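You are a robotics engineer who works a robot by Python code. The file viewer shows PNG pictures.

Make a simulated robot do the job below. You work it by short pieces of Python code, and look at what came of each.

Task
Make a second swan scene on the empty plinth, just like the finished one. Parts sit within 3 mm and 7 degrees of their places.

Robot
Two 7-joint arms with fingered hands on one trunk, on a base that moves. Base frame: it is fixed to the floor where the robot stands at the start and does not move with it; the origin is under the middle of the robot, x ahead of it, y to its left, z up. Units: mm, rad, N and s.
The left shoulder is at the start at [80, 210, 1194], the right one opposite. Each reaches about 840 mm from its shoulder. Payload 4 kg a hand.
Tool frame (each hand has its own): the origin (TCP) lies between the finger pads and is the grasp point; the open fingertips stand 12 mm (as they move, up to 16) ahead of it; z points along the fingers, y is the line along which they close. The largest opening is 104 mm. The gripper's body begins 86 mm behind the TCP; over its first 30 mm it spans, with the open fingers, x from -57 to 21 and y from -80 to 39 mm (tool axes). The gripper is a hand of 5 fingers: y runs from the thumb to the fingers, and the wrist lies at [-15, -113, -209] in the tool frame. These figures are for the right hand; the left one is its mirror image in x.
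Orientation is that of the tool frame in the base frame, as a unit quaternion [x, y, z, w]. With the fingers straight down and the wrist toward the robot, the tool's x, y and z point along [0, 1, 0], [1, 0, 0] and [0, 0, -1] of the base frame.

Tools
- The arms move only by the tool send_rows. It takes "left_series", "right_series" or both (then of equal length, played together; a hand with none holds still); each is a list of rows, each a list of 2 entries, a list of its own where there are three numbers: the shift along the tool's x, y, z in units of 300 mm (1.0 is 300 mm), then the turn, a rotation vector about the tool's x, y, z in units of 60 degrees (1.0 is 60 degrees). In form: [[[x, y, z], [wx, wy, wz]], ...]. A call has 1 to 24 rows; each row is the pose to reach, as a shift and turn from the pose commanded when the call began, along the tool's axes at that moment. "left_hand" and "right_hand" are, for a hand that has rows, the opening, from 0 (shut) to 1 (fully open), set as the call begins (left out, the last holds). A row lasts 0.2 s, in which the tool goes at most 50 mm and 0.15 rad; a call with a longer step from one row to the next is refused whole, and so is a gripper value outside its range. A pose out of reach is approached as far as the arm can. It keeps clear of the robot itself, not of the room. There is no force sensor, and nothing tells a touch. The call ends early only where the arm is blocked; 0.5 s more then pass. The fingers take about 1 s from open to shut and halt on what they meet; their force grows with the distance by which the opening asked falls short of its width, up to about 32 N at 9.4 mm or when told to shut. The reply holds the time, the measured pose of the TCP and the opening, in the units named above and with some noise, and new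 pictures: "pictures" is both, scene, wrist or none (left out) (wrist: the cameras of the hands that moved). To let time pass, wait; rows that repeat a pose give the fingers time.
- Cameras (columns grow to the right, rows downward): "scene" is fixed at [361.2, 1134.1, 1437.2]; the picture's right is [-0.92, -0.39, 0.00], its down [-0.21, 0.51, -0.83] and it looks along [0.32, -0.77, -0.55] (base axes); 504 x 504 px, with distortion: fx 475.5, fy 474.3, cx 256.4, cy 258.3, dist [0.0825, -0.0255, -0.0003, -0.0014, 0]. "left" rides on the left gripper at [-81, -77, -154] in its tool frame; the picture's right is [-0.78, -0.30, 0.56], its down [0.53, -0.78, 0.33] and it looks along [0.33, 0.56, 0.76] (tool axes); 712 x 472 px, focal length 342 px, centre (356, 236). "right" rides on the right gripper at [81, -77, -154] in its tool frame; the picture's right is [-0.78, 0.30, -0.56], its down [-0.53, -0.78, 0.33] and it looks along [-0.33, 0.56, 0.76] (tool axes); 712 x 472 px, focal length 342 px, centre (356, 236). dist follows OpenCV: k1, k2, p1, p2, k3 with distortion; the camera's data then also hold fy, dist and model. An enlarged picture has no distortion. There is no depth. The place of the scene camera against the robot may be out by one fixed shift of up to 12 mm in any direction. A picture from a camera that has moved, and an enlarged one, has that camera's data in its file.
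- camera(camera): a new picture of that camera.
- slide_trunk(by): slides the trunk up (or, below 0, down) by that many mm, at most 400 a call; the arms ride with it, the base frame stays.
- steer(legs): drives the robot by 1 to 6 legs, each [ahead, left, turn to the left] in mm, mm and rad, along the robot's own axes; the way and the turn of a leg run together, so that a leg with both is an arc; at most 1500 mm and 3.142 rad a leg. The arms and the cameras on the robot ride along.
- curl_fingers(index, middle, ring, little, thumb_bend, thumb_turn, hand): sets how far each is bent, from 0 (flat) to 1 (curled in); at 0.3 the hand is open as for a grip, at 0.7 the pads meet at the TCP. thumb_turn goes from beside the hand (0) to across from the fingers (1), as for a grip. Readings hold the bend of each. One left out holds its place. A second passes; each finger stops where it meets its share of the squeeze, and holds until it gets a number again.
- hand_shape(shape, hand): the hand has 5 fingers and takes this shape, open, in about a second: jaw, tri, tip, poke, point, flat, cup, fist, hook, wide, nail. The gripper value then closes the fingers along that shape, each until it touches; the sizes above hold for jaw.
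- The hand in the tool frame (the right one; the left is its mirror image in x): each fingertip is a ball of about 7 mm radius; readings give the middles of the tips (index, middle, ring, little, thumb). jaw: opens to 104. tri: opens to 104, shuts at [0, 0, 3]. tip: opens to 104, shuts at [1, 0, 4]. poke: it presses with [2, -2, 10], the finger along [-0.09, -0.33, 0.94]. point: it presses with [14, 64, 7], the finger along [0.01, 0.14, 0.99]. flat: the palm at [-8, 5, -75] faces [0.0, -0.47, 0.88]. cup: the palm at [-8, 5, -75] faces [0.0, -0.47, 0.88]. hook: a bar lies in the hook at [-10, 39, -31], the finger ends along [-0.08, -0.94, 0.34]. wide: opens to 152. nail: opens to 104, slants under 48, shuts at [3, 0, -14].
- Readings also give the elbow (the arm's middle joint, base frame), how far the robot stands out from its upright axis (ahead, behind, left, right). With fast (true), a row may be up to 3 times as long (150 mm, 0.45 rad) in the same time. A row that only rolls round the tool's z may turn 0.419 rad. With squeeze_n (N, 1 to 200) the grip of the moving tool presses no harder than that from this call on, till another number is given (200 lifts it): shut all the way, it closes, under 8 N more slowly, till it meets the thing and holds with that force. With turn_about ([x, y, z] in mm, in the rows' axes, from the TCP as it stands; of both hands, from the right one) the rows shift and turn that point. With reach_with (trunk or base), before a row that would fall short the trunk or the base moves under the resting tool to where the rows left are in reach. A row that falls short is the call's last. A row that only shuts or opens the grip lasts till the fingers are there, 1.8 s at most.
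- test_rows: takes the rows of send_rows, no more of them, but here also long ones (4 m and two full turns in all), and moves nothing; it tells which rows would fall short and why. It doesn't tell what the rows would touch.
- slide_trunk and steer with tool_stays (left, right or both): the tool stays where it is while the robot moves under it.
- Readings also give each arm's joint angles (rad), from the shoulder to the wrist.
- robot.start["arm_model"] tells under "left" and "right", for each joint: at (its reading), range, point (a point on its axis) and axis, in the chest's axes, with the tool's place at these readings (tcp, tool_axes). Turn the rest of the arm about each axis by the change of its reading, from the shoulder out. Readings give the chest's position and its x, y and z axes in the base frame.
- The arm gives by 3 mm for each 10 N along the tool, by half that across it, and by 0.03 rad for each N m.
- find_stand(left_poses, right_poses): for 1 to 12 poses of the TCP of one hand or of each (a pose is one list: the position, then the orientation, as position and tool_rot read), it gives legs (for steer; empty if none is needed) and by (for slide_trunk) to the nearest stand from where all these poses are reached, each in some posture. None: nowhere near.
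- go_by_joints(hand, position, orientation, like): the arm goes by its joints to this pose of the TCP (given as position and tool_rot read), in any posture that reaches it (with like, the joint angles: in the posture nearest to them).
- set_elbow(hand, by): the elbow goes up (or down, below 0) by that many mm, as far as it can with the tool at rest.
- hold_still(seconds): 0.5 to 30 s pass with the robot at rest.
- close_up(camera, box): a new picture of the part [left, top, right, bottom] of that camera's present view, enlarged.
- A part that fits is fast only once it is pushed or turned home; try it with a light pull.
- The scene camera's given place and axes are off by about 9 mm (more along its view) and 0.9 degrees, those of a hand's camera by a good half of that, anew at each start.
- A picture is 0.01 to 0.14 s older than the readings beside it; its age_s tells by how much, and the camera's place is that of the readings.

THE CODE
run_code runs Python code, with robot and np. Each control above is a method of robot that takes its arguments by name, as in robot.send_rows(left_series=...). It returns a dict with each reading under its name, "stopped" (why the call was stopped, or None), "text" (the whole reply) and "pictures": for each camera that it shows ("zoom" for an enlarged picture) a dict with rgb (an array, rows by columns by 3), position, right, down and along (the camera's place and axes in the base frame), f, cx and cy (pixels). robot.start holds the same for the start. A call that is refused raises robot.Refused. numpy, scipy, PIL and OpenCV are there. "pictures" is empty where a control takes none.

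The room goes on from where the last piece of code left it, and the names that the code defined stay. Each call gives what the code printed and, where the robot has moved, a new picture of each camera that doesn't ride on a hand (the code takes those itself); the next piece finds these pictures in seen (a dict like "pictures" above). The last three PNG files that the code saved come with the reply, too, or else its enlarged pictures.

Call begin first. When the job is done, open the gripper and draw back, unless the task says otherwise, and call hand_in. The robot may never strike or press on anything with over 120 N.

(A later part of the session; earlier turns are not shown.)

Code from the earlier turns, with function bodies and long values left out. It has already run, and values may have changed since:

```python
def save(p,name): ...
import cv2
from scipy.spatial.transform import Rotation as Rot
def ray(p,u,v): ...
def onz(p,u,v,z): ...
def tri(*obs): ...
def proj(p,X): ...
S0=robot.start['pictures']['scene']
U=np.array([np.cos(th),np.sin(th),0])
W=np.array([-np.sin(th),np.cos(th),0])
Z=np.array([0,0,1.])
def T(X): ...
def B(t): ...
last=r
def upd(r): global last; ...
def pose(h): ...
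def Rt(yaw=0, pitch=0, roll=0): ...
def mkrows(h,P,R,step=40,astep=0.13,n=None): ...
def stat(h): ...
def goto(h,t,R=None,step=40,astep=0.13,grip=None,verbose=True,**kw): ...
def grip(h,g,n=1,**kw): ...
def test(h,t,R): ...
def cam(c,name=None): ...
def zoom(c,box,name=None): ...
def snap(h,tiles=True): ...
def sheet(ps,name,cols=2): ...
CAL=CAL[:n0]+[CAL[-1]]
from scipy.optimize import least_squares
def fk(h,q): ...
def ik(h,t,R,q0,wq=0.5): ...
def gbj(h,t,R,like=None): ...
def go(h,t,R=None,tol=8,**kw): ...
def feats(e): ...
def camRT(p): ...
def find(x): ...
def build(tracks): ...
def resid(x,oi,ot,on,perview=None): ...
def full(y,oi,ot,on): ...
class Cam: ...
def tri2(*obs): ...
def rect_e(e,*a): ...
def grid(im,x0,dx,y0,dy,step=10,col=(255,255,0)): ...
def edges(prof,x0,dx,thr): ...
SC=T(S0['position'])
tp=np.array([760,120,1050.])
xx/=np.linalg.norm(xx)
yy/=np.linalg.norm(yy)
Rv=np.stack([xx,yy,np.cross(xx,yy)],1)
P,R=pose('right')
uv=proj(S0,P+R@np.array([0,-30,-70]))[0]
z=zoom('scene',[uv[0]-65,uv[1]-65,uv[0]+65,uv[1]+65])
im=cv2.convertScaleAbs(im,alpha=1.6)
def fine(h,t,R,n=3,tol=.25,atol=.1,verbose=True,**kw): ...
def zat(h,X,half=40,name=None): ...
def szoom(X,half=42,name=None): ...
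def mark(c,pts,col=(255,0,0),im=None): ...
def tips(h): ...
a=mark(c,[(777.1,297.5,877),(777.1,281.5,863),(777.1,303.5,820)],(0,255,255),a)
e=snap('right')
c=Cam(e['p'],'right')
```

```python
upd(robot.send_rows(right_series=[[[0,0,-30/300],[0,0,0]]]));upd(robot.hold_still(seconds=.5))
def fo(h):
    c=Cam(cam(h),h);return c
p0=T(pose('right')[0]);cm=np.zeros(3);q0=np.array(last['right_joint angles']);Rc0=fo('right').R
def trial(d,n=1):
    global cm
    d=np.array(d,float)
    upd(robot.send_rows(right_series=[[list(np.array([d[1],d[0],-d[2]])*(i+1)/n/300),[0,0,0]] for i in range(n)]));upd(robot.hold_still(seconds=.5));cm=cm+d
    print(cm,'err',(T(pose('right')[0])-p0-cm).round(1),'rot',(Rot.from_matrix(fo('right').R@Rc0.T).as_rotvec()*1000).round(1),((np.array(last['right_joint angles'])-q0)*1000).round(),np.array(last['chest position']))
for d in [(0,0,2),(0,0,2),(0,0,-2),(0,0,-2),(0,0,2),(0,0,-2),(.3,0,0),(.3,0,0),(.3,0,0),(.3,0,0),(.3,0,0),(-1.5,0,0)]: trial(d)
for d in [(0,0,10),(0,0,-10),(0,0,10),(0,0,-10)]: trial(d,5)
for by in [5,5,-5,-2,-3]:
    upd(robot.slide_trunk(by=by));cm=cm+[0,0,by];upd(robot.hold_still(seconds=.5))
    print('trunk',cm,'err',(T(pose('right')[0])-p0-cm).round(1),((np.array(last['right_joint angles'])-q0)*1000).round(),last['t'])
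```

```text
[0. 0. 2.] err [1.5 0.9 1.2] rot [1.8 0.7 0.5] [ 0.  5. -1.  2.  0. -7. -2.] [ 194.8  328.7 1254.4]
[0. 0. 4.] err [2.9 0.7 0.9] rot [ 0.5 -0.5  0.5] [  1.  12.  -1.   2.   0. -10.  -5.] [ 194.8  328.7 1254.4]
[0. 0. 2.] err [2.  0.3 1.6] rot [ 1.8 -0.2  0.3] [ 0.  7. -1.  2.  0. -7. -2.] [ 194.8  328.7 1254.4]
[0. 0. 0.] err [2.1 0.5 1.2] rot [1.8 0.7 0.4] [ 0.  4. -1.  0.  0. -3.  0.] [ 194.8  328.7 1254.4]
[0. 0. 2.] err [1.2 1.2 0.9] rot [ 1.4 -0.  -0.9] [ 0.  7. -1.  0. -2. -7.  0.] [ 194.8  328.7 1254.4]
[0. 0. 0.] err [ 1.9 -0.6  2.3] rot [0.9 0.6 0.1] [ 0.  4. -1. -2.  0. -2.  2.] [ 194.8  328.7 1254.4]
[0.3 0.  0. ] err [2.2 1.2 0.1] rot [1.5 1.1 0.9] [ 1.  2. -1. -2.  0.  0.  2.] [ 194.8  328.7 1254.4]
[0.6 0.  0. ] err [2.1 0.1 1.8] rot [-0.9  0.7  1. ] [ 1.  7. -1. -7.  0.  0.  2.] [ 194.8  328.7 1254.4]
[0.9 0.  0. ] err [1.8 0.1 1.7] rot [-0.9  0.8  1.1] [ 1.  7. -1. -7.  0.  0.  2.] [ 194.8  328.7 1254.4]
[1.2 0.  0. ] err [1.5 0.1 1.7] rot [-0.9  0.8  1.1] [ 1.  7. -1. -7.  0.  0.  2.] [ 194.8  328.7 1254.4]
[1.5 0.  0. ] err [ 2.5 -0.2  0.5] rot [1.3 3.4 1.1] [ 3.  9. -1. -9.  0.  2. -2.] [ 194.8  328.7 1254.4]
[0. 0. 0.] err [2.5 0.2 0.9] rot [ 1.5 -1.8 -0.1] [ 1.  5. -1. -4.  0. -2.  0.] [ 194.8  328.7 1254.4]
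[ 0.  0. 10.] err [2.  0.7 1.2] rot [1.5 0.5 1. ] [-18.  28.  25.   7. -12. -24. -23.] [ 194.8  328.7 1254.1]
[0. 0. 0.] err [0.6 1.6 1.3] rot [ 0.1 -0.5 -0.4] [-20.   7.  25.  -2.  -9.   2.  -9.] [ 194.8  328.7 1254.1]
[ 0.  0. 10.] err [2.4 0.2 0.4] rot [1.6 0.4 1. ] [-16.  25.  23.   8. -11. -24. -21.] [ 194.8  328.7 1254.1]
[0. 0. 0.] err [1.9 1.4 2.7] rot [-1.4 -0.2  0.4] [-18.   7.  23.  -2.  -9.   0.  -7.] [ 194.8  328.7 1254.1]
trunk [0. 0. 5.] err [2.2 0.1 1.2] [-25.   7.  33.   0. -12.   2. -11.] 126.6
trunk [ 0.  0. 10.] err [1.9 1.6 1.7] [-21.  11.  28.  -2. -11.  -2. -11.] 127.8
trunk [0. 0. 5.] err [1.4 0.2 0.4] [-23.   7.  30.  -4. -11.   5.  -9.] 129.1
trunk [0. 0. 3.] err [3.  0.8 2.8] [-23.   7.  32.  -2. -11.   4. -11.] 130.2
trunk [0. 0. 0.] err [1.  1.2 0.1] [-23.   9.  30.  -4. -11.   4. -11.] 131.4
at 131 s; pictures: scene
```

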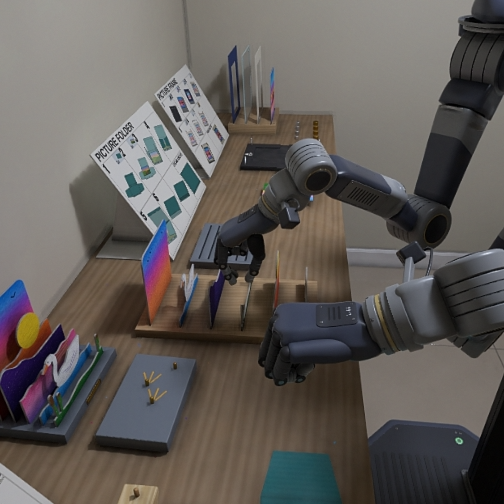

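```python
box=[150,60,268,138]
ref=zoom('right',box,'z1.png');g0=cv2.cvtColor(ref['rgb'],cv2.COLOR_RGB2GRAY).astype(np.float32)
c0=Cam(ref,'right');X0=c0.on(356,236,2,818);print(X0,np.linalg.norm(X0-c0.t))
cm=np.zeros(3);p0=T(pose('right')[0])
def shift():
    z=zoom('right',box);g=cv2.cvtColor(z['rgb'],cv2.COLOR_RGB2GRAY).astype(np.float32)
    res=cv2.matchTemplate(g,g0[90:380,150:560],cv2.TM_CCOEFF_NORMED);_,_,_,(x,y)=cv2.minMaxLoc(res)
    Xs=c0.on(356+x-150,236+y-90,2,818);return (X0-Xs)[:2]
for d in [(.3,0,0)]*6+[(-.3,0,0)]*6+[(0,.4,0)]*3+[(0,-.4,0)]*3:
    d=np.array(d,float)
    upd(robot.send_rows(right_series=[[list(np.array([d[1],d[0],-d[2]])/300),[0,0,0]]]));upd(robot.hold_still(seconds=.5));cm=cm+d
    print(cm,'read',(T(pose('right')[0])-p0).round(1),'seen',shift().round(2))
```

```text
[938.445 439.541 818.   ] 368.80809254563565
[0.3 0.  0. ] read [ 0.   0.  -0.1] seen [-0.04 -0.19]
[0.6 0.  0. ] read [ 0.   0.  -0.1] seen [-0.04 -0.19]
[0.9 0.  0. ] read [ 0.   0.  -0.1] seen [-0.04 -0.19]
[1.2 0.  0. ] read [ 0.   0.  -0.1] seen [-0.04 -0.19]
[1.5 0.  0. ] read [ 2.8 -0.1  1.7] seen [1.73 0.18]
[1.8 0.  0. ] read [ 2.8 -0.1  1.7] seen [1.77 0.37]
[1.5 0.  0. ] read [ 2.8 -0.1  1.7] seen [1.77 0.37]
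[1.2 0.  0. ] read [ 2.8 -0.1  1.7] seen [1.77 0.37]
[0.9 0.  0. ] read [ 2.9 -0.8  1.4] seen [ 1.2 -0.3]
[0.6 0.  0. ] read [ 2.9 -0.7  1.5] seen [ 1.25 -0.11]
[0.3 0.  0. ] read [ 1.9 -0.6  0.4] seen [-0.17 -0.77]
[-0.  0.  0.] read [ 1.9 -0.6  0.4] seen [-0.17 -0.77]
[-0.   0.4  0. ] read [1.9 0.5 1.8] seen [0.04 0.19]
[-0.   0.8  0. ] read [1.9 0.4 1.8] seen [0.04 0.19]
[-0.   1.2  0. ] read [2.3 0.3 1.5] seen [0.33 0.87]
[-0.   0.8  0. ] read [2.3 0.3 1.5] seen [0.33 0.87]
[-0.   0.4  0. ] read [ 1.4 -0.4  1.3] seen [ 0.24 -0.2 ]
[-0.  0.  0.] read [ 1.4 -0.4  1.3] seen [ 0.36 -0.29]
at 147 s; pictures: scene, z1.png
```

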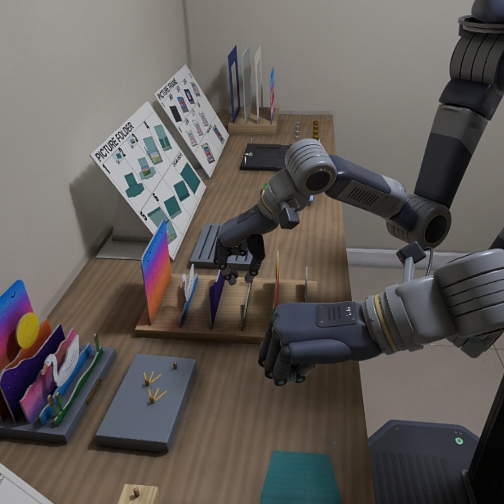

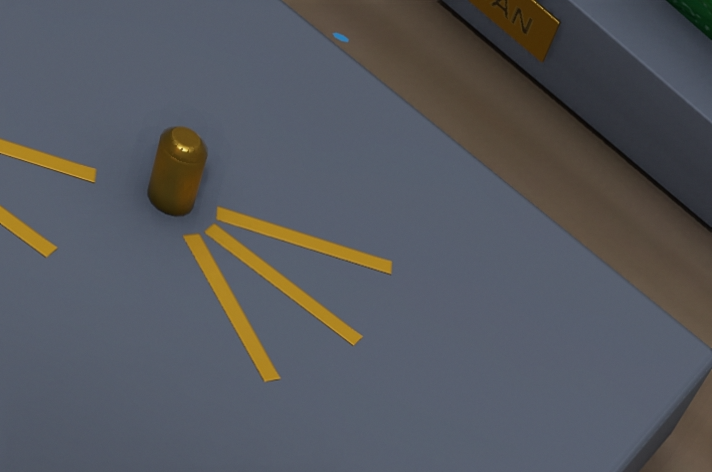

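```python
def rel(h,d=(0,0,0),yaw=0,pitch=0,roll=0,about=None,n=None,step=5,settle=.5,grip=None,verbose=True,**kw):
    p,R=pose(h);dR=Rot.from_rotvec(np.radians(yaw)*Z+np.radians(pitch)*W+np.radians(roll)*U).as_matrix()
    dd=B(d)
    if about is not None:
        a=B(about);dd=dd+(dR@(p-a)+a-p)
    dl=R.T@dd;rv=R.T@Rot.from_matrix(dR).as_rotvec()
    if n is None: n=max(1,int(np.ceil(np.linalg.norm(dl)/step)),int(np.ceil(np.linalg.norm(rv)/.05)))
    n=min(n,24)
    a={h+'_series':[[list(dl*(i+1)/n/300),list(rv*(i+1)/n/(np.pi/3))] for i in range(n)]}
    if grip is not None: a[h+'_hand']=grip
    r=upd(robot.send_rows(**a,**kw));st=r['stopped']
    if st: print('STOPPED',st)
    if settle: upd(robot.hold_still(seconds=settle))
    if verbose: print(stat(h))
    return st
def gridf(im,x0,dx,y0,dy,step=2,lab=5,col=(255,255,0),al=.22):
    im=np.ascontiguousarray(im).copy();ov=im.copy();H,Wd=im.shape[:2];tx=[]
    for v in np.arange(np.ceil(min(x0,x0+dx*Wd)/step)*step,max(x0,x0+dx*Wd),step):
        px=int(round((v-x0)/dx));L=round(v/step)%lab==0;cv2.line(ov,(px,0),(px,H if L else 10),col,1)
        if L: tx.append(('%g'%v,(px+1,22)))
    for v in np.arange(np.ceil(min(y0,y0+dy*H)/step)*step,max(y0,y0+dy*H),step):
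        py=int(round((v-y0)/dy));L=round(v/step)%lab==0;cv2.line(ov,(0,py),(Wd if L else 10,py),col,1)
        if L: tx.append(('%g'%v,(12,py-2)))
    im=cv2.addWeighted(im,1-al*1.5,ov,al*1.5,0)
    for s,p in tx: cv2.putText(im,s,p,0,.4,col,1)
    return im
def bright(im,tgt=120):
    g=np.log(tgt/255)/np.log(np.clip(np.median(im[im.max(2)>0]) if (im.max(2)>0).any() else 128,10,200)/255)
    return (255*(im/255.)**min(g,1)).astype(np.uint8)
def top(c,u0,w0,z,hu=12,hw=20,res=.08):
    im=c.rect((u0+hu,w0+hw,z),(0,-res,0),(-res,0,0),int(2*hw/res),int(2*hu/res)) if not isinstance(c,dict) else rect_e(c,(u0+hu,w0+hw,z),(0,-res,0),(-res,0,0),int(2*hw/res),int(2*hu/res))
    return gridf(bright(im),w0+hw,-res,u0+hu,-res,1,5)
def face(c,u0,w0,z0,hz=12,hw=20,res=.08,step=1):
    a=((u0,w0+hw,z0+hz),(0,-res,0),(0,0,-res),int(2*hw/res),int(2*hz/res))
    im=c.rect(*a) if not isinstance(c,dict) else rect_e(c,*a)
    return gridf(bright(im),w0+hw,-res,z0+hz,-res,step,5)
fine('right',(780.4,292,900),Rt(),n=1)
upd(robot.hold_still(seconds=.5));print(stat('right'))
c=zat('right',(778.6,295,830),50)
sheet([top(CAL[0],779,300,820),top(CAL[18],779,300,820),top(CAL[13],779,300,820),top(c,779,300,820),top(CAL[0],779,148,820),top(CAL[14],779,148,820)],'z1.png',2)
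```

```text
Traceback (most recent call last):
  File "code33", line 38, in <module>
    fine('right',(780.4,292,900),Rt(),n=1)
    ~~~~^^^^^^^^^^^^^^^^^^^^^^^^^^^^^^^^^^
  File "code29", line 7, in fine
    if e>10: raise RuntimeError('far')
             ^^^^^^^^^^^^^^^^^^^^^^^^^
RuntimeError: far
at 147 s; pictures: scene
```

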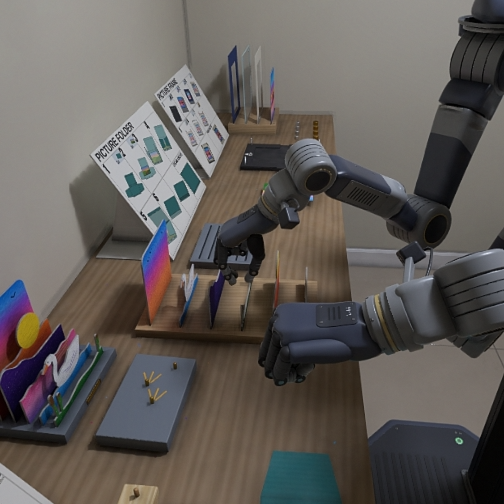

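```python
go('right',(780.4,292,895),Rt(),step=10)
upd(robot.hold_still(seconds=.8));print(stat('right'))
c=zat('right',(778.6,295,830),50)
sheet([top(CAL[0],779,300,820),top(CAL[18],779,300,820),top(CAL[13],779,300,820),top(c,779,300,820),top(CAL[0],779,148,820),top(CAL[14],779,148,820)],'z1.png',2)
save({'rgb':bright(c.im)},'z2.png')
```

```text
right T=[780.5 291.8 893.4] yaw,roll,pitch=[ 0.15 -0.16  0.02] w=12.4 q=[-0.79  0.44  0.2   1.52 -0.44 -1.39  0.54] elbow=[435. 130. 974.] stop=None
right T=[780.4 291.8 893.7] yaw,roll,pitch=[ 0.25 -0.18 -0.14] w=12.4 q=[-0.79  0.44  0.2   1.52 -0.44 -1.39  0.54] elbow=[435. 130. 974.] stop=None
at 150 s; pictures: scene, z1.png, z2.png
```

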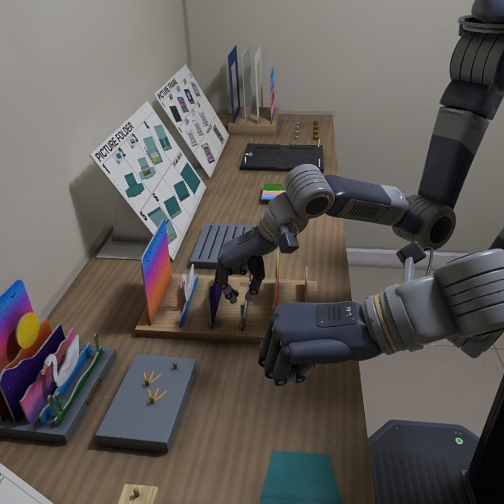

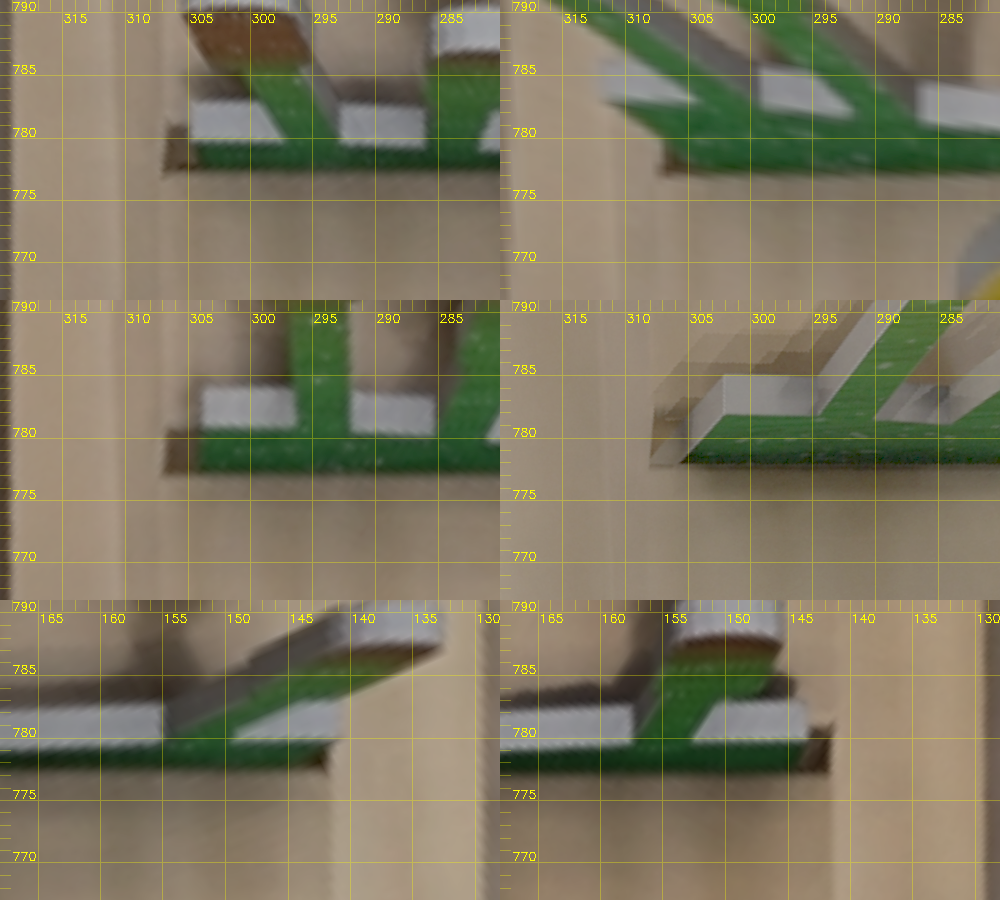

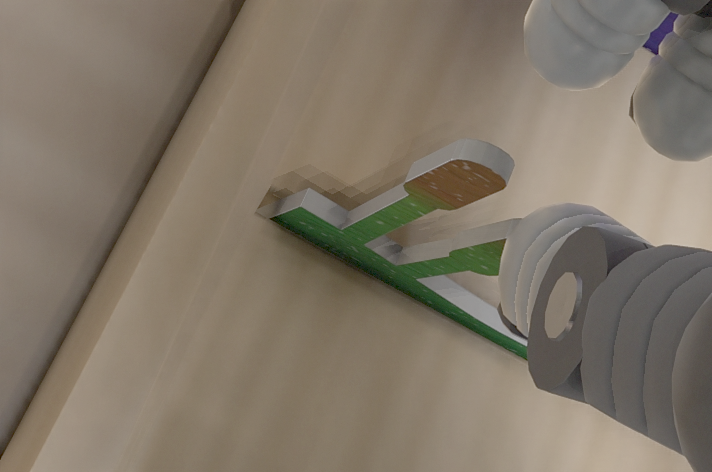

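```python
RU={'pink':659.4,'sun':719.25,'reed':779.1,'purple':838.95,'swan':898.8,'sky':958.65};RW=224.3
rel('right',(-0.7,-0.7,-31),step=5)
print(tips('right'))
c=zat('right',(778.6,292,850),50);save({'rgb':bright(c.im)},'z1.png')
z=szoom((778,290,860),42);save({'rgb':bright(z['rgb'])},'z2.png')
```

```text
right T=[778.8 290.4 863.4] yaw,roll,pitch=[ 0.25 -0.18 -0.14] w=12.4 q=[-0.79  0.39  0.2   1.47 -0.44 -1.31  0.58] elbow=[425. 121. 972.] stop=None
[[792.802 299.228 859.505]
 [791.58  280.624 860.062]
 [771.907 265.428 918.464]
 [770.736 254.744 925.296]
 [764.839 290.109 859.967]]
at 152 s; pictures: scene, z1.png, z2.png
```

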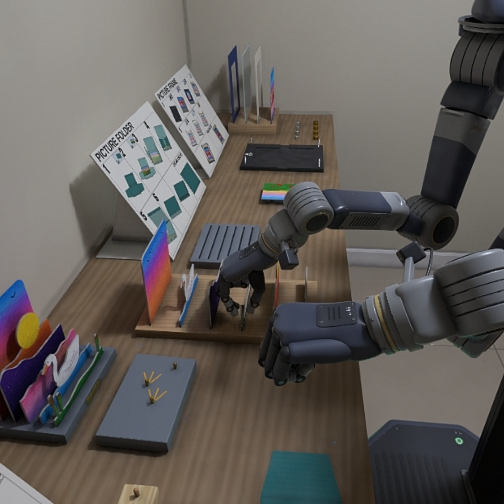

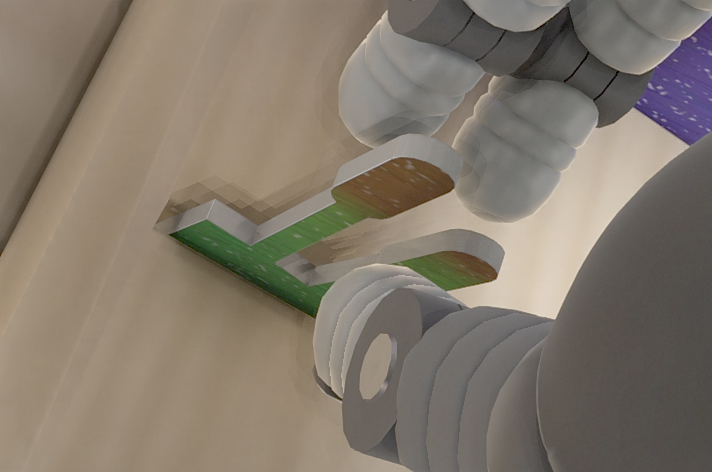

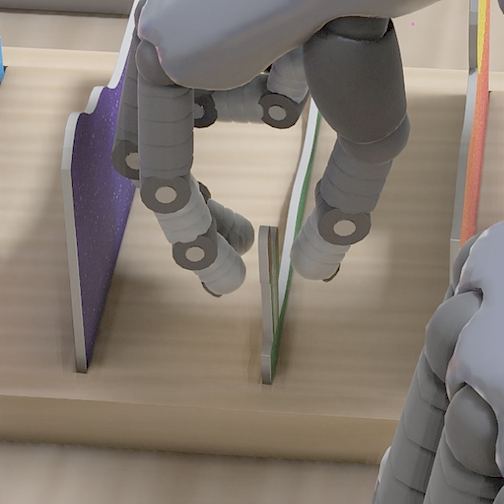

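```python
rel('right',(0,0,-1.5))
r=grip('right',0.0,n=4,squeeze_n=15);upd(robot.hold_still(seconds=.5));print(stat('right'),last['right_fingertips'])
c=zat('right',(778.6,292,850),50);save({'rgb':bright(c.im)},'z1.png')
z=szoom((778,290,860),42);save({'rgb':bright(z['rgb'])},'z2.png')
```

```text
right T=[778.2 290.9 861.4] yaw,roll,pitch=[ 0.25 -0.18 -0.14] w=12.4 q=[-0.79  0.39  0.2   1.46 -0.44 -1.3   0.58] elbow=[425. 121. 972.] stop=None
right T=[778.3 290.8 861.3] yaw,roll,pitch=[ 0.15 -0.18 -0.14] w=0.2 q=[-0.79  0.39  0.2   1.46 -0.44 -1.3   0.58] elbow=[425. 121. 971.] stop=None [[8.9, 4.3, 4.4], [-7.8, 5.2, 3.1], [-24.7, -4.9, -64.8], [-36.8, -6.2, -69.5], [-0.5, -7.4, 1.6]]
at 155 s; pictures: scene, z1.png, z2.png
```

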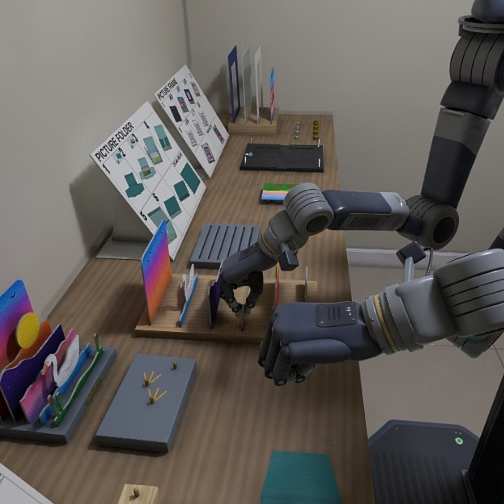

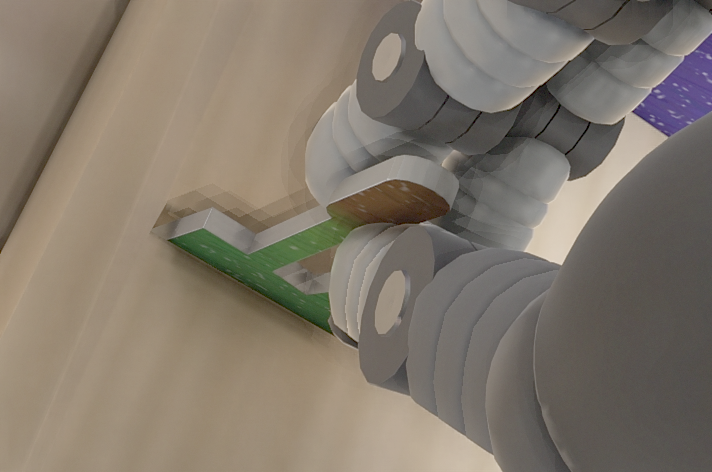

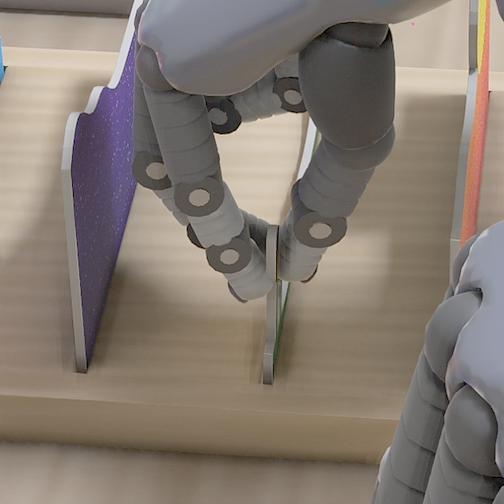

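```python
ims=[]
for dz in [6,6]:
    rel('right',(0,0,dz),step=2);print(last['right_fingertips'])
    ims.append(bright(szoom((778,240,860),42)['rgb']))
sheet(ims,'z2.png');c=zat('right',(778.6,230,830),100);save({'rgb':bright(c.im)},'z1.png')
```

```text
right T=[780.8 290.3 869. ] yaw,roll,pitch=[ 0.25 -0.18 -0.14] w=0.2 q=[-0.79  0.4   0.2   1.47 -0.44 -1.32  0.57] elbow=[432. 125. 972.] stop=None
[[7.0, 5.4, 4.7], [-7.8, 5.2, 3.1], [-24.7, -4.9, -64.8], [-36.8, -6.2, -69.5], [-0.5, -7.4, 1.6]]
right T=[780.6 291.5 874.9] yaw,roll,pitch=[ 0.25 -0.18 -0.14] w=0.2 q=[-0.79  0.41  0.2   1.48 -0.44 -1.34  0.57] elbow=[429. 124. 973.] stop=None
[[7.0, 5.4, 4.7], [-7.8, 5.2, 3.1], [-24.7, -4.9, -64.8], [-36.8, -6.2, -69.5], [-0.5, -7.4, 1.6]]
at 159 s; pictures: scene, z2.png, z1.png
```

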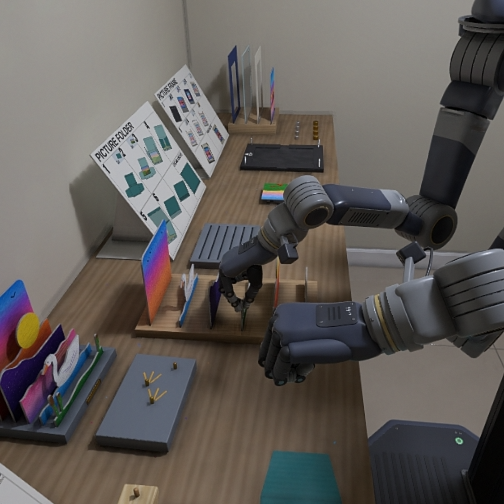

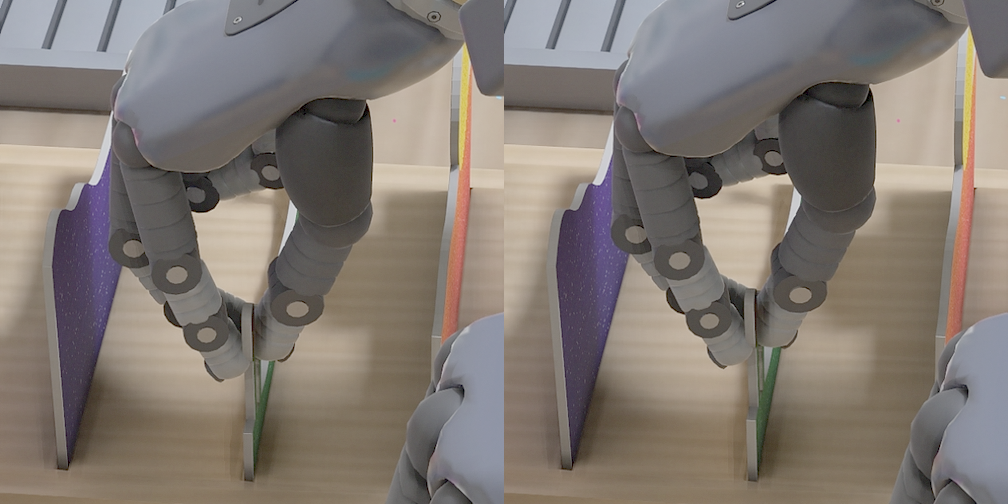

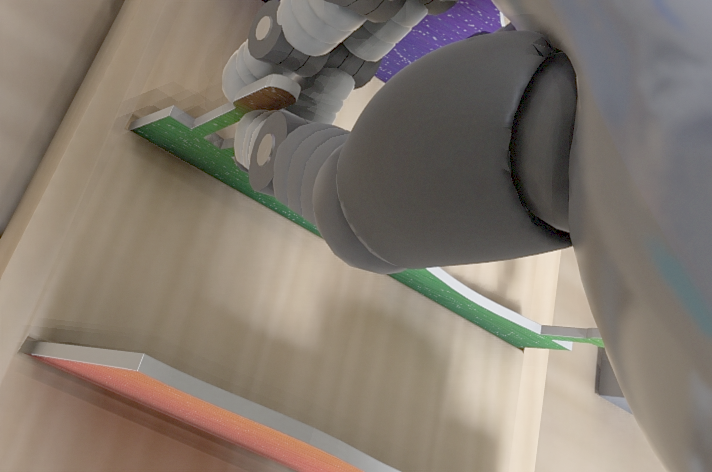

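```python
ims=[]
for dz in [6,14]:
    rel('right',(0,0,dz),step=2);print(last['right_fingertips'])
    ims.append(bright(szoom((778,240,860),42)['rgb']))
sheet(ims,'z2.png');c=zat('right',(778.6,230,850),100);save({'rgb':bright(c.im)},'z1.png')
```

```text
right T=[779.8 291.4 879.8] yaw,roll,pitch=[ 0.25 -0.18 -0.14] w=0.2 q=[-0.79  0.42  0.2   1.49 -0.44 -1.35  0.56] elbow=[433. 124. 972.] stop=None
[[7.0, 5.4, 4.7], [-7.8, 5.2, 3.1], [-24.7, -4.9, -64.8], [-36.8, -6.2, -69.5], [-0.5, -7.4, 1.6]]
right T=[779.  290.2 893.6] yaw,roll,pitch=[ 0.25 -0.18 -0.14] w=0.2 q=[-0.79  0.44  0.2   1.52 -0.44 -1.4   0.54] elbow=[435. 131. 974.] stop=None
[[10.3, 4.2, 4.0], [-9.3, 5.3, 3.1], [-24.7, -4.9, -64.8], [-36.8, -6.2, -69.5], [-0.5, -7.4, 1.6]]
at 163 s; pictures: scene, z2.png, z1.png
```

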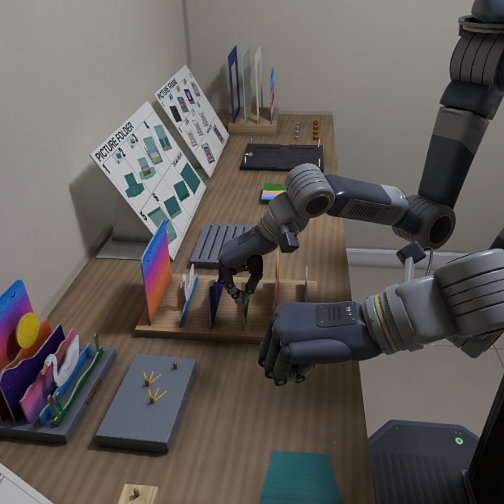

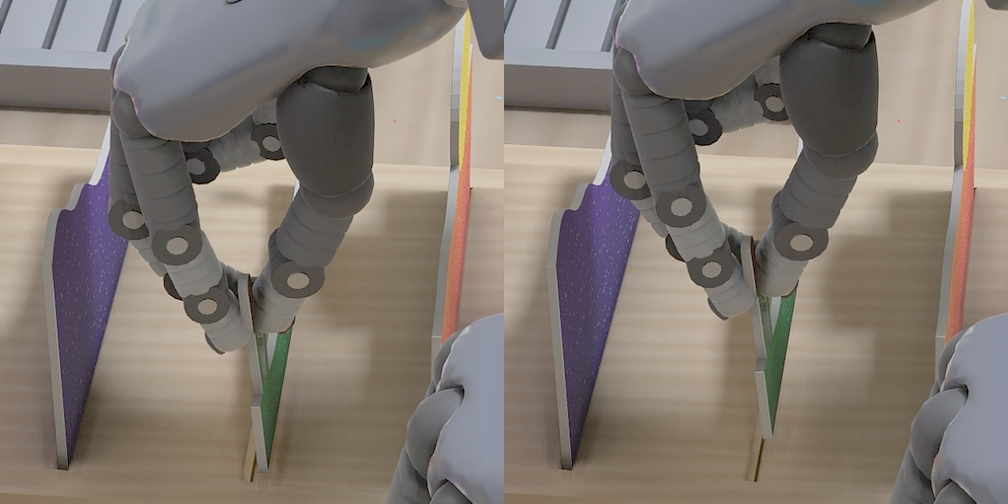

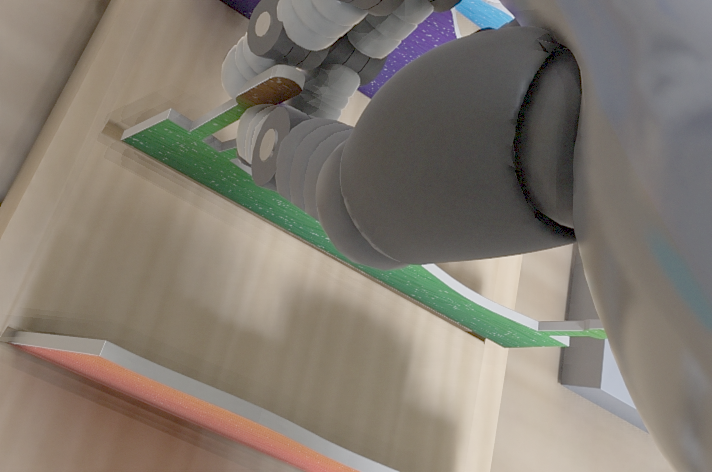

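```python
go('right',(779,290,935),Rt(),step=10)
go('right',(790,54,935),Rt(pitch=-2),step=20)
go('right',(800,53,892),Rt(pitch=-4),step=8)
upd(robot.hold_still(seconds=.8))
SU=801.35+21.94*np.arange(6)
for i in [2,3,4,5,15,16]:
    o=[]
    for w0 in [55,-115]:
        im=np.mean([rect_e(CAL[i],(SU[k]-.8,w0,822),(0,.1,0),(.2,0,0),330,9).astype(float) for k in (1,2,3)],0).mean(0)
        o+=[round(float(a),2) for a,s in edges(np.log(im.mean(1)+20),w0,.1,.02)]+['c']+[round(float(a),2) for a,s in edges(np.log(im[:,2]+20)-np.log(im[:,0]+20),w0,.1,.02)]+['|']
    print(i,o)
cam('right','right.png')
z=szoom((810,0,850),42);save({'rgb':bright(z['rgb'])},'z2.png')
```

```text
right T=[779.4 290.3 935.5] yaw,roll,pitch=[ 0.25  0.16 -0.02] w=0.2 q=[-0.78  0.5   0.19  1.58 -0.43 -1.51  0.49] elbow=[449. 139. 986.] stop=None
right T=[788.3  54.2 933.8] yaw,roll,pitch=[-0.16  0.13 -1.9 ] w=0.2 q=[-0.33  0.3   0.43  1.87 -0.05 -1.46 -0.13] elbow=[428.  78. 964.] stop=None
right T=[800.1  51.7 894. ] yaw,roll,pitch=[-0.33 -0.06 -3.76] w=0.2 q=[-0.33  0.22  0.43  1.77 -0.02 -1.27 -0.11] elbow=[408.  74. 960.] stop=None
2 [66.65, 67.37, 79.06, 'c', 67.35, 79.28, '|', -93.89, 'c', -105.83, '|']
3 [66.3, 67.4, 79.05, 'c', 67.42, 79.18, '|', -113.39, -105.92, -94.05, -93.25, 'c', -106.1, '|']
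4 [66.24, 67.36, 79.07, 'c', 79.21, '|', -112.8, -105.66, -93.82, 'c', -105.87, '|']
5 [66.72, 67.27, 78.89, 'c', 79.07, '|', -94.27, 'c', -106.1, '|']
15 [67.0, 78.89, 79.69, 'c', 79.23, '|', -105.96, -94.12, -93.07, 'c', -106.19, '|']
16 [67.26, 79.07, 'c', 79.38, '|', -94.13, -93.32, 'c', -106.11, '|']
at 169 s; pictures: scene, right.png, z2.png
```

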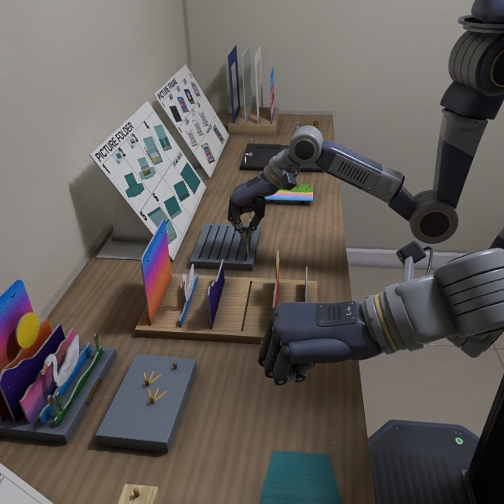

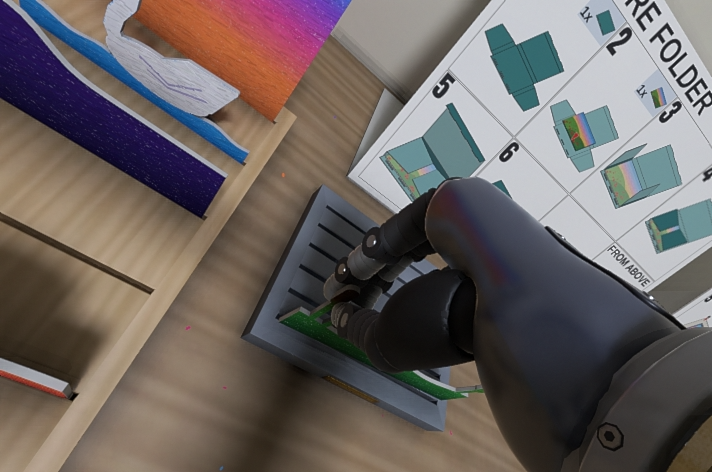

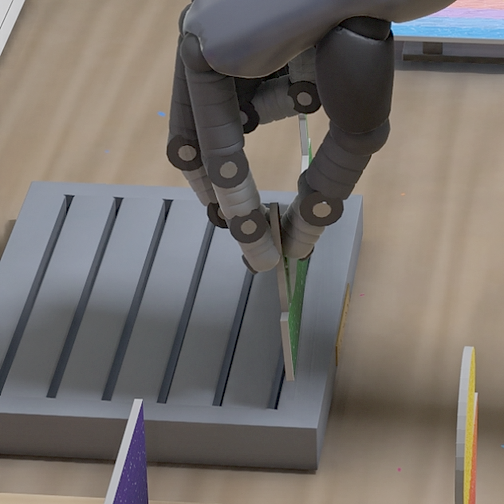

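```python
from scipy.ndimage import map_coordinates, gaussian_filter1d
WL,WR,WC=67.35,-94.1,-13.4
def slot_u(k,w): return SU[k]+0.0014*(w-WC)
def model_edges():
    E=[] # point, normal, polarity, channel
    for k in range(6):
        for w in np.arange(-88,63,5.):
            E.append(((slot_u(k,w)-1.78,w,822),(1,0,0),-1,0,k));E.append(((slot_u(k,w)+1.78,w,822),(1,0,0),1,0,k))
        for du in (-.6,0,.6):
            E.append(((SU[k]+du,WL,822),(0,1,0),1,2,k));E.append(((SU[k]+du,WR,822),(0,1,0),-1,2,k))
    for u in np.arange(787,928,4.):
        E.append(((u,-106.05,822),(0,1,0),1,1,-1));E.append(((u,79.05,822),(0,1,0),-1,0,-1))
    for w in np.arange(-102,77,4.):
        E.append(((930.4+.0014*(w-WC),w,822),(1,0,0),-1,1,-1))
        if abs(w+11)>28: E.append(((782.6+.0014*(w-WC),w,822),(1,0,0),1,0,-1))
    return E
ME=model_edges()
def setpose(cs,R,t):
    for c in cs: c.R=R.copy();c.t=t.copy()
def localize(cs,skip=(),rng=(3,1.2,.7),prior=(3.,2.),verbose=True):
    R0_,t0_=cs[0].R.copy(),cs[0].t.copy();x=np.zeros(6)
    E=[e for e in ME if e[4] not in skip]
    P=np.array([e[0] for e in E],float);Nn=np.array([e[1] for e in E],float);pol=np.array([e[2] for e in E]);ch=np.array([e[3] for e in E])
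    Tn=np.cross(Nn,[0,0,1.])
    for rg in rng:
        s=np.arange(-rg-1,rg+1.01,.08);obs=[]
        for ci,c in enumerate(cs):
            f=c.im.astype(np.float32)
            hw=np.where(ch==2,.3,1.6)
            G=P[:,None,None]+Nn[:,None,None]*s[None,:,None,None]+(Tn*hw[:,None])[:,None,None]*np.linspace(-1,1,7)[None,None,:,None]
            uv=c.proj(G);ins=((uv[...,0]>1)&(uv[...,0]<f.shape[1]-2)&(uv[...,1]>1)&(uv[...,1]<f.shape[0]-2)).all((1,2))
            V=np.stack([map_coordinates(f[...,j],[uv[...,1],uv[...,0]],order=1) for j in range(3)],-1).mean(2)
            L=np.log(V.mean(2)+12);C=2*(np.log(V[...,2]+12)-np.log(V[...,0]+12))
            S=np.where((ch==1)[:,None],C,L);g=gaussian_filter1d(S,2,axis=1,order=1)*pol[:,None]/.08
            m=np.abs(s)<=rg
            for i in np.where(ins)[0]:
                gi=np.where(m,g[i],-9);j=gi.argmax()
                if gi[j]<.13 or not(m[j-1] and m[j+1]): continue
                b=V[i,np.clip(j+pol[i]*11,0,len(s)-1)]  # bright side must be plinth grey
                if not(1.08<(b[2]+3)/(b[0]+3)<1.55 and 1.0<(b[1]+3)/(b[0]+3)<1.25): continue
                a_,b_,c_=g[i,j-1:j+2];ss=s[j]+.08*.5*(a_-c_)/(a_-2*b_+c_)
                q=c.proj(P[i]+Nn[i]*ss);obs.append((i,(q[0]-c.c[0])/c.f,(q[1]-c.c[1])/c.f))
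        obs=np.array(obs);ii=obs[:,0].astype(int);dn=np.c_[obs[:,1:],np.ones(len(obs))]
        def res(x):
            R=R0_@Rot.from_rotvec(x[:3]/1000).as_matrix();t=t0_+x[3:];d=dn@R.T;X=t+d*((822-t[2])/d[:,2:])
            return np.r_[((X-P[ii])*Nn[ii]).sum(1)/.1,x[:3]/prior[0]*2,x[3:]/prior[1]*2]
        so=least_squares(res,x,loss='soft_l1',f_scale=2);so=least_squares(res,so.x,loss='cauchy',f_scale=2);x=so.x
        setpose(cs,R0_@Rot.from_rotvec(x[:3]/1000).as_matrix(),t0_+x[3:])
    rr=so.fun[:-6]*.1
    if verbose: print('loc n=%d inl=%d med=%.3f'%(len(rr),(np.abs(rr)<.25).sum(),np.median(np.abs(rr))),x.round(2))
    return x
def overlay(c,im=None):
    im=bright(c.im) if im is None else im
    for e in ME:
        u,v=c.proj(np.array(e[0]));
        if 0<=u<im.shape[1]-1 and 0<=v<im.shape[0]-1: im[int(round(v)),int(round(u))]=(255,0,0)
    return im
# scene camera: first fix by corners
cS=Cam(z)
obj=np.array([(782.7,79.05,822),(782.5,-106.05,822),(930.3,-106.05,822),(SU[0],WL,822),(SU[4],WL,822),(SU[4],WR,822)]);pix=np.array([(318,426),(363,195),(33,181),(273,408),(51,397),(119,198)],float)
R0_,t0_=cS.R.copy(),cS.t.copy()
def rs(x):
    setpose([cS],R0_@Rot.from_rotvec(x[:3]/1000).as_matrix(),t0_+x[3:]);return np.r_[(cS.proj(obj)-pix).ravel(),x[:3]/12,x[3:]/8]
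so=least_squares(rs,np.zeros(6));rs(so.x);print(so.x,so.fun.round(1))
localize([cS],prior=(12,8));SR,St=cS.R.copy(),cS.t.copy();print(St)
def zbox(h,uv,half=39.4):
    hx=half*712/472;x0=np.clip(uv[0]-hx,0,712-2*hx);y0=np.clip(uv[1]-half,0,472-2*half)
    return Cam(zoom(h,[x0,y0,x0+2*hx,y0+2*half]),h)
def look(k,skip=(),zc=826):
    c=Cam(cam('right'),'right');pts=c.proj(np.array([(SU[k],WL-8,zc),(SU[k],WR+8,zc)]))
    cs=[zbox('right',pts[0]),zbox('right',pts[1])]
    cr=c.proj(np.array([(782,80,822),(782,-106,822),(930,80,822),(930,-106,822)]));lo=np.clip(cr.min(0)-8,0,None);hi=np.minimum(cr.max(0)+8,[712,472])
    cs.append(Cam(zoom('right',[*lo,*hi]),'right'));cs.append(c)
    setpose(cs,cs[0].R,cs[0].t)
    localize(cs[:3],skip);setpose([c],cs[0].R,cs[0].t);return cs
def sz(X,half=42):
    z=szoom(X,half);c=Cam(z);setpose([c],SR,St);return c
cs=look(0)
sheet([overlay(cs[0]),overlay(cs[1]),overlay(cs[2])],'z1.png');save({'rgb':cv2.resize(overlay(cS),None,fx=2,fy=2,interpolation=cv2.INTER_NEAREST)},'z2.png')
```

```text
[10.923 -6.434  5.996 -0.495 10.525 -5.306] [-0.5  0.7  0.1 -0.3 -0.6 -0.1  0.2 -0.2  0.4  0.1  0.4 -0.2  0.9 -0.5  0.5 -0.1  1.3 -0.7]
loc n=307 inl=282 med=0.061 [-3.21  0.03  0.13  0.05 -3.74  2.32]
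[ 676.553  985.723 1434.217]
loc n=305 inl=280 med=0.068 [-1.65 -3.84 -1.06  0.57 -1.01  0.86]
at 169 s; pictures: z1.png, z2.png
```

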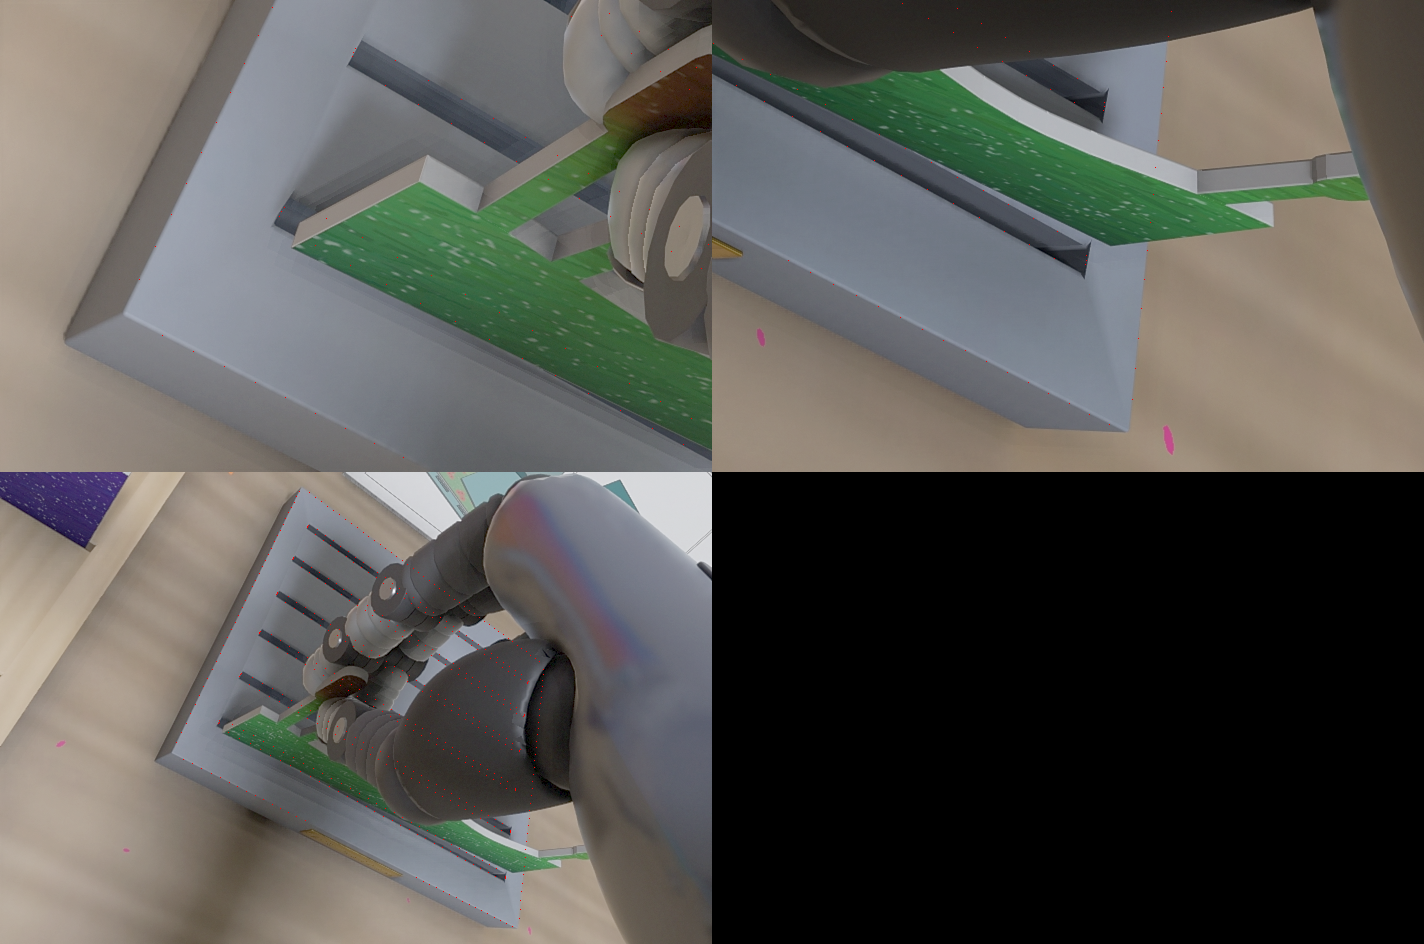

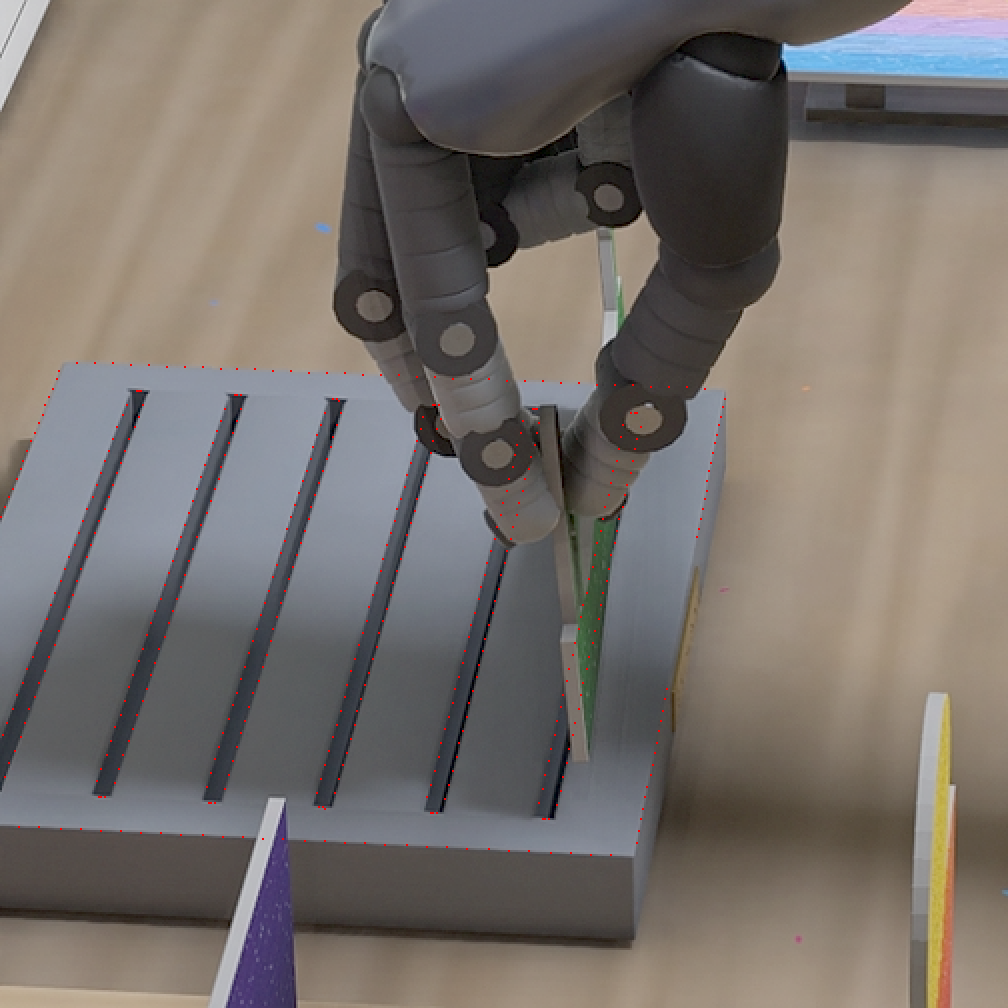

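```python
PL=159.5
def ppose(x): return Rot.from_euler('ZXY',x[3:6],degrees=True).as_matrix(),x[:3]
def fitpanel(obs,x0=None,Lsig=.15):
    # panel frame: origin bottom centre (mid thickness); obs: (cam,u,v,side(+1 left),height key or value, face(-1 front))
    keys=sorted(set(o[4] for o in obs if isinstance(o[4],str)))
    def P(x,o):
        R,t=ppose(x);h=x[7+keys.index(o[4])] if isinstance(o[4],str) else o[4]
        return t+R@np.array([1.5*o[5],o[3]*x[6]/2,h])
    def res(x): return np.r_[np.concatenate([(o[0].proj(P(x,o))-np.array(o[1:3])) for o in obs]),(x[6]-PL)/Lsig]
    x=np.r_[x0 if x0 is not None else [800,-13,840,0,0,0],PL,[30]*len(keys)]
    s=least_squares(res,x);x=s.x
    sd=np.sqrt(np.diag(np.linalg.inv(s.jac.T@s.jac)))
    print('panel u,w,z,yaw,roll,pitch,L',x.round(2),keys,'\n sd',sd.round(2),'\n res',s.fun.round(1));return x
def hold(x,c):
    global PRc,Ptc
    R,t=ppose(x);PRc=c.R.T@R;Ptc=c.R.T@(t-c.t)
def where(c,k):
    R=c.R@PRc;t=c.R@Ptc+c.t;e=Rot.from_matrix(R).as_euler('ZXY',degrees=True)
    Lp=t+R@[0,PL/2,0];Rp=t+R@[0,-PL/2,0]
    print('off: duL %.2f duR %.2f dw %.2f zL %.2f zR %.2f | yaw %.2f roll %.2f pitch %.2f'%(Lp[0]-slot_u(k,Lp[1]),Rp[0]-slot_u(k,Rp[1]),t[1]-WC,Lp[2]-822,Rp[2]-822,*e))
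    return t,R,e
def drawp(c,t,R,hL=25,hR=25,im=None):
    im=bright(c.im) if im is None else im
    for s,h in [(1,hL),(-1,hR)]:
        for f in (-1.5,1.5) if s==1 else (-1.5,):
            for zz in np.linspace(0,h,8):
                u,v=c.proj(t+R@[f,s*PL/2,zz]);cv2.circle(im,(int(round(u)),int(round(v))),1,(255,0,0),-1)
    for w in np.linspace(-PL/2,PL/2,33):
        u,v=c.proj(t+R@[-1.5,w,0]);cv2.circle(im,(int(round(u)),int(round(v))),1,(255,0,0),-1)
    return im
def crop(im,uv,half=40,f=4):
    u,v=int(round(uv[0])),int(round(uv[1]));p=cv2.copyMakeBorder(im,half,half,half,half,cv2.BORDER_CONSTANT)
    o=cv2.resize(p[v:v+2*half,u:u+2*half],None,fx=f,fy=f,interpolation=cv2.INTER_CUBIC)
    return gridf(o,u-half-.5+.5/f,1/f,v-half-.5+.5/f,1/f,2,5,al=.15)
x=fitpanel([(cs[0],293,246,1,0,-1),(cs[0],420,181,1,'hL',-1),(cs[0],428,156,1,'hL',1),(cs[1],402,245,-1,0,-1),(cs[1],561,226,-1,'hR',-1),(cS,293.7,379.2,1,0,-1),(cS,288.2,320.2,1,'hL',-1)])
hold(x,cs[0]);t,R,e=where(cs[0],0)
sheet([crop(bright(cs[0].im),(293,246)),crop(bright(cs[0].im),(420,175)),crop(bright(cs[1].im),(402,245)),crop(bright(cs[1].im),(561,226)),crop(bright(cS.im),(290,379),20,8),crop(bright(cS.im),(285,320),20,8)],'z1.png',3)
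```

```text
panel u,w,z,yaw,roll,pitch,L [798.69 -10.49 833.96   3.27   2.32   3.96 159.52  26.71  26.42] ['hL', 'hR'] 
 sd [0.14 0.18 0.31 0.05 0.14 0.3  0.15 0.32 0.22] 
 res [ 0.6  0.7 -0.6  0.6 -0.2 -1.  -0.2 -0.4  0.   0.4 -0.5  0.1 -0.9 -1.2  0.1]
off: duL -7.32 duR 2.00 dw 2.91 zL 15.19 zR 8.74 | yaw 3.27 roll 2.32 pitch 3.96
at 169 s; pictures: z1.png
```

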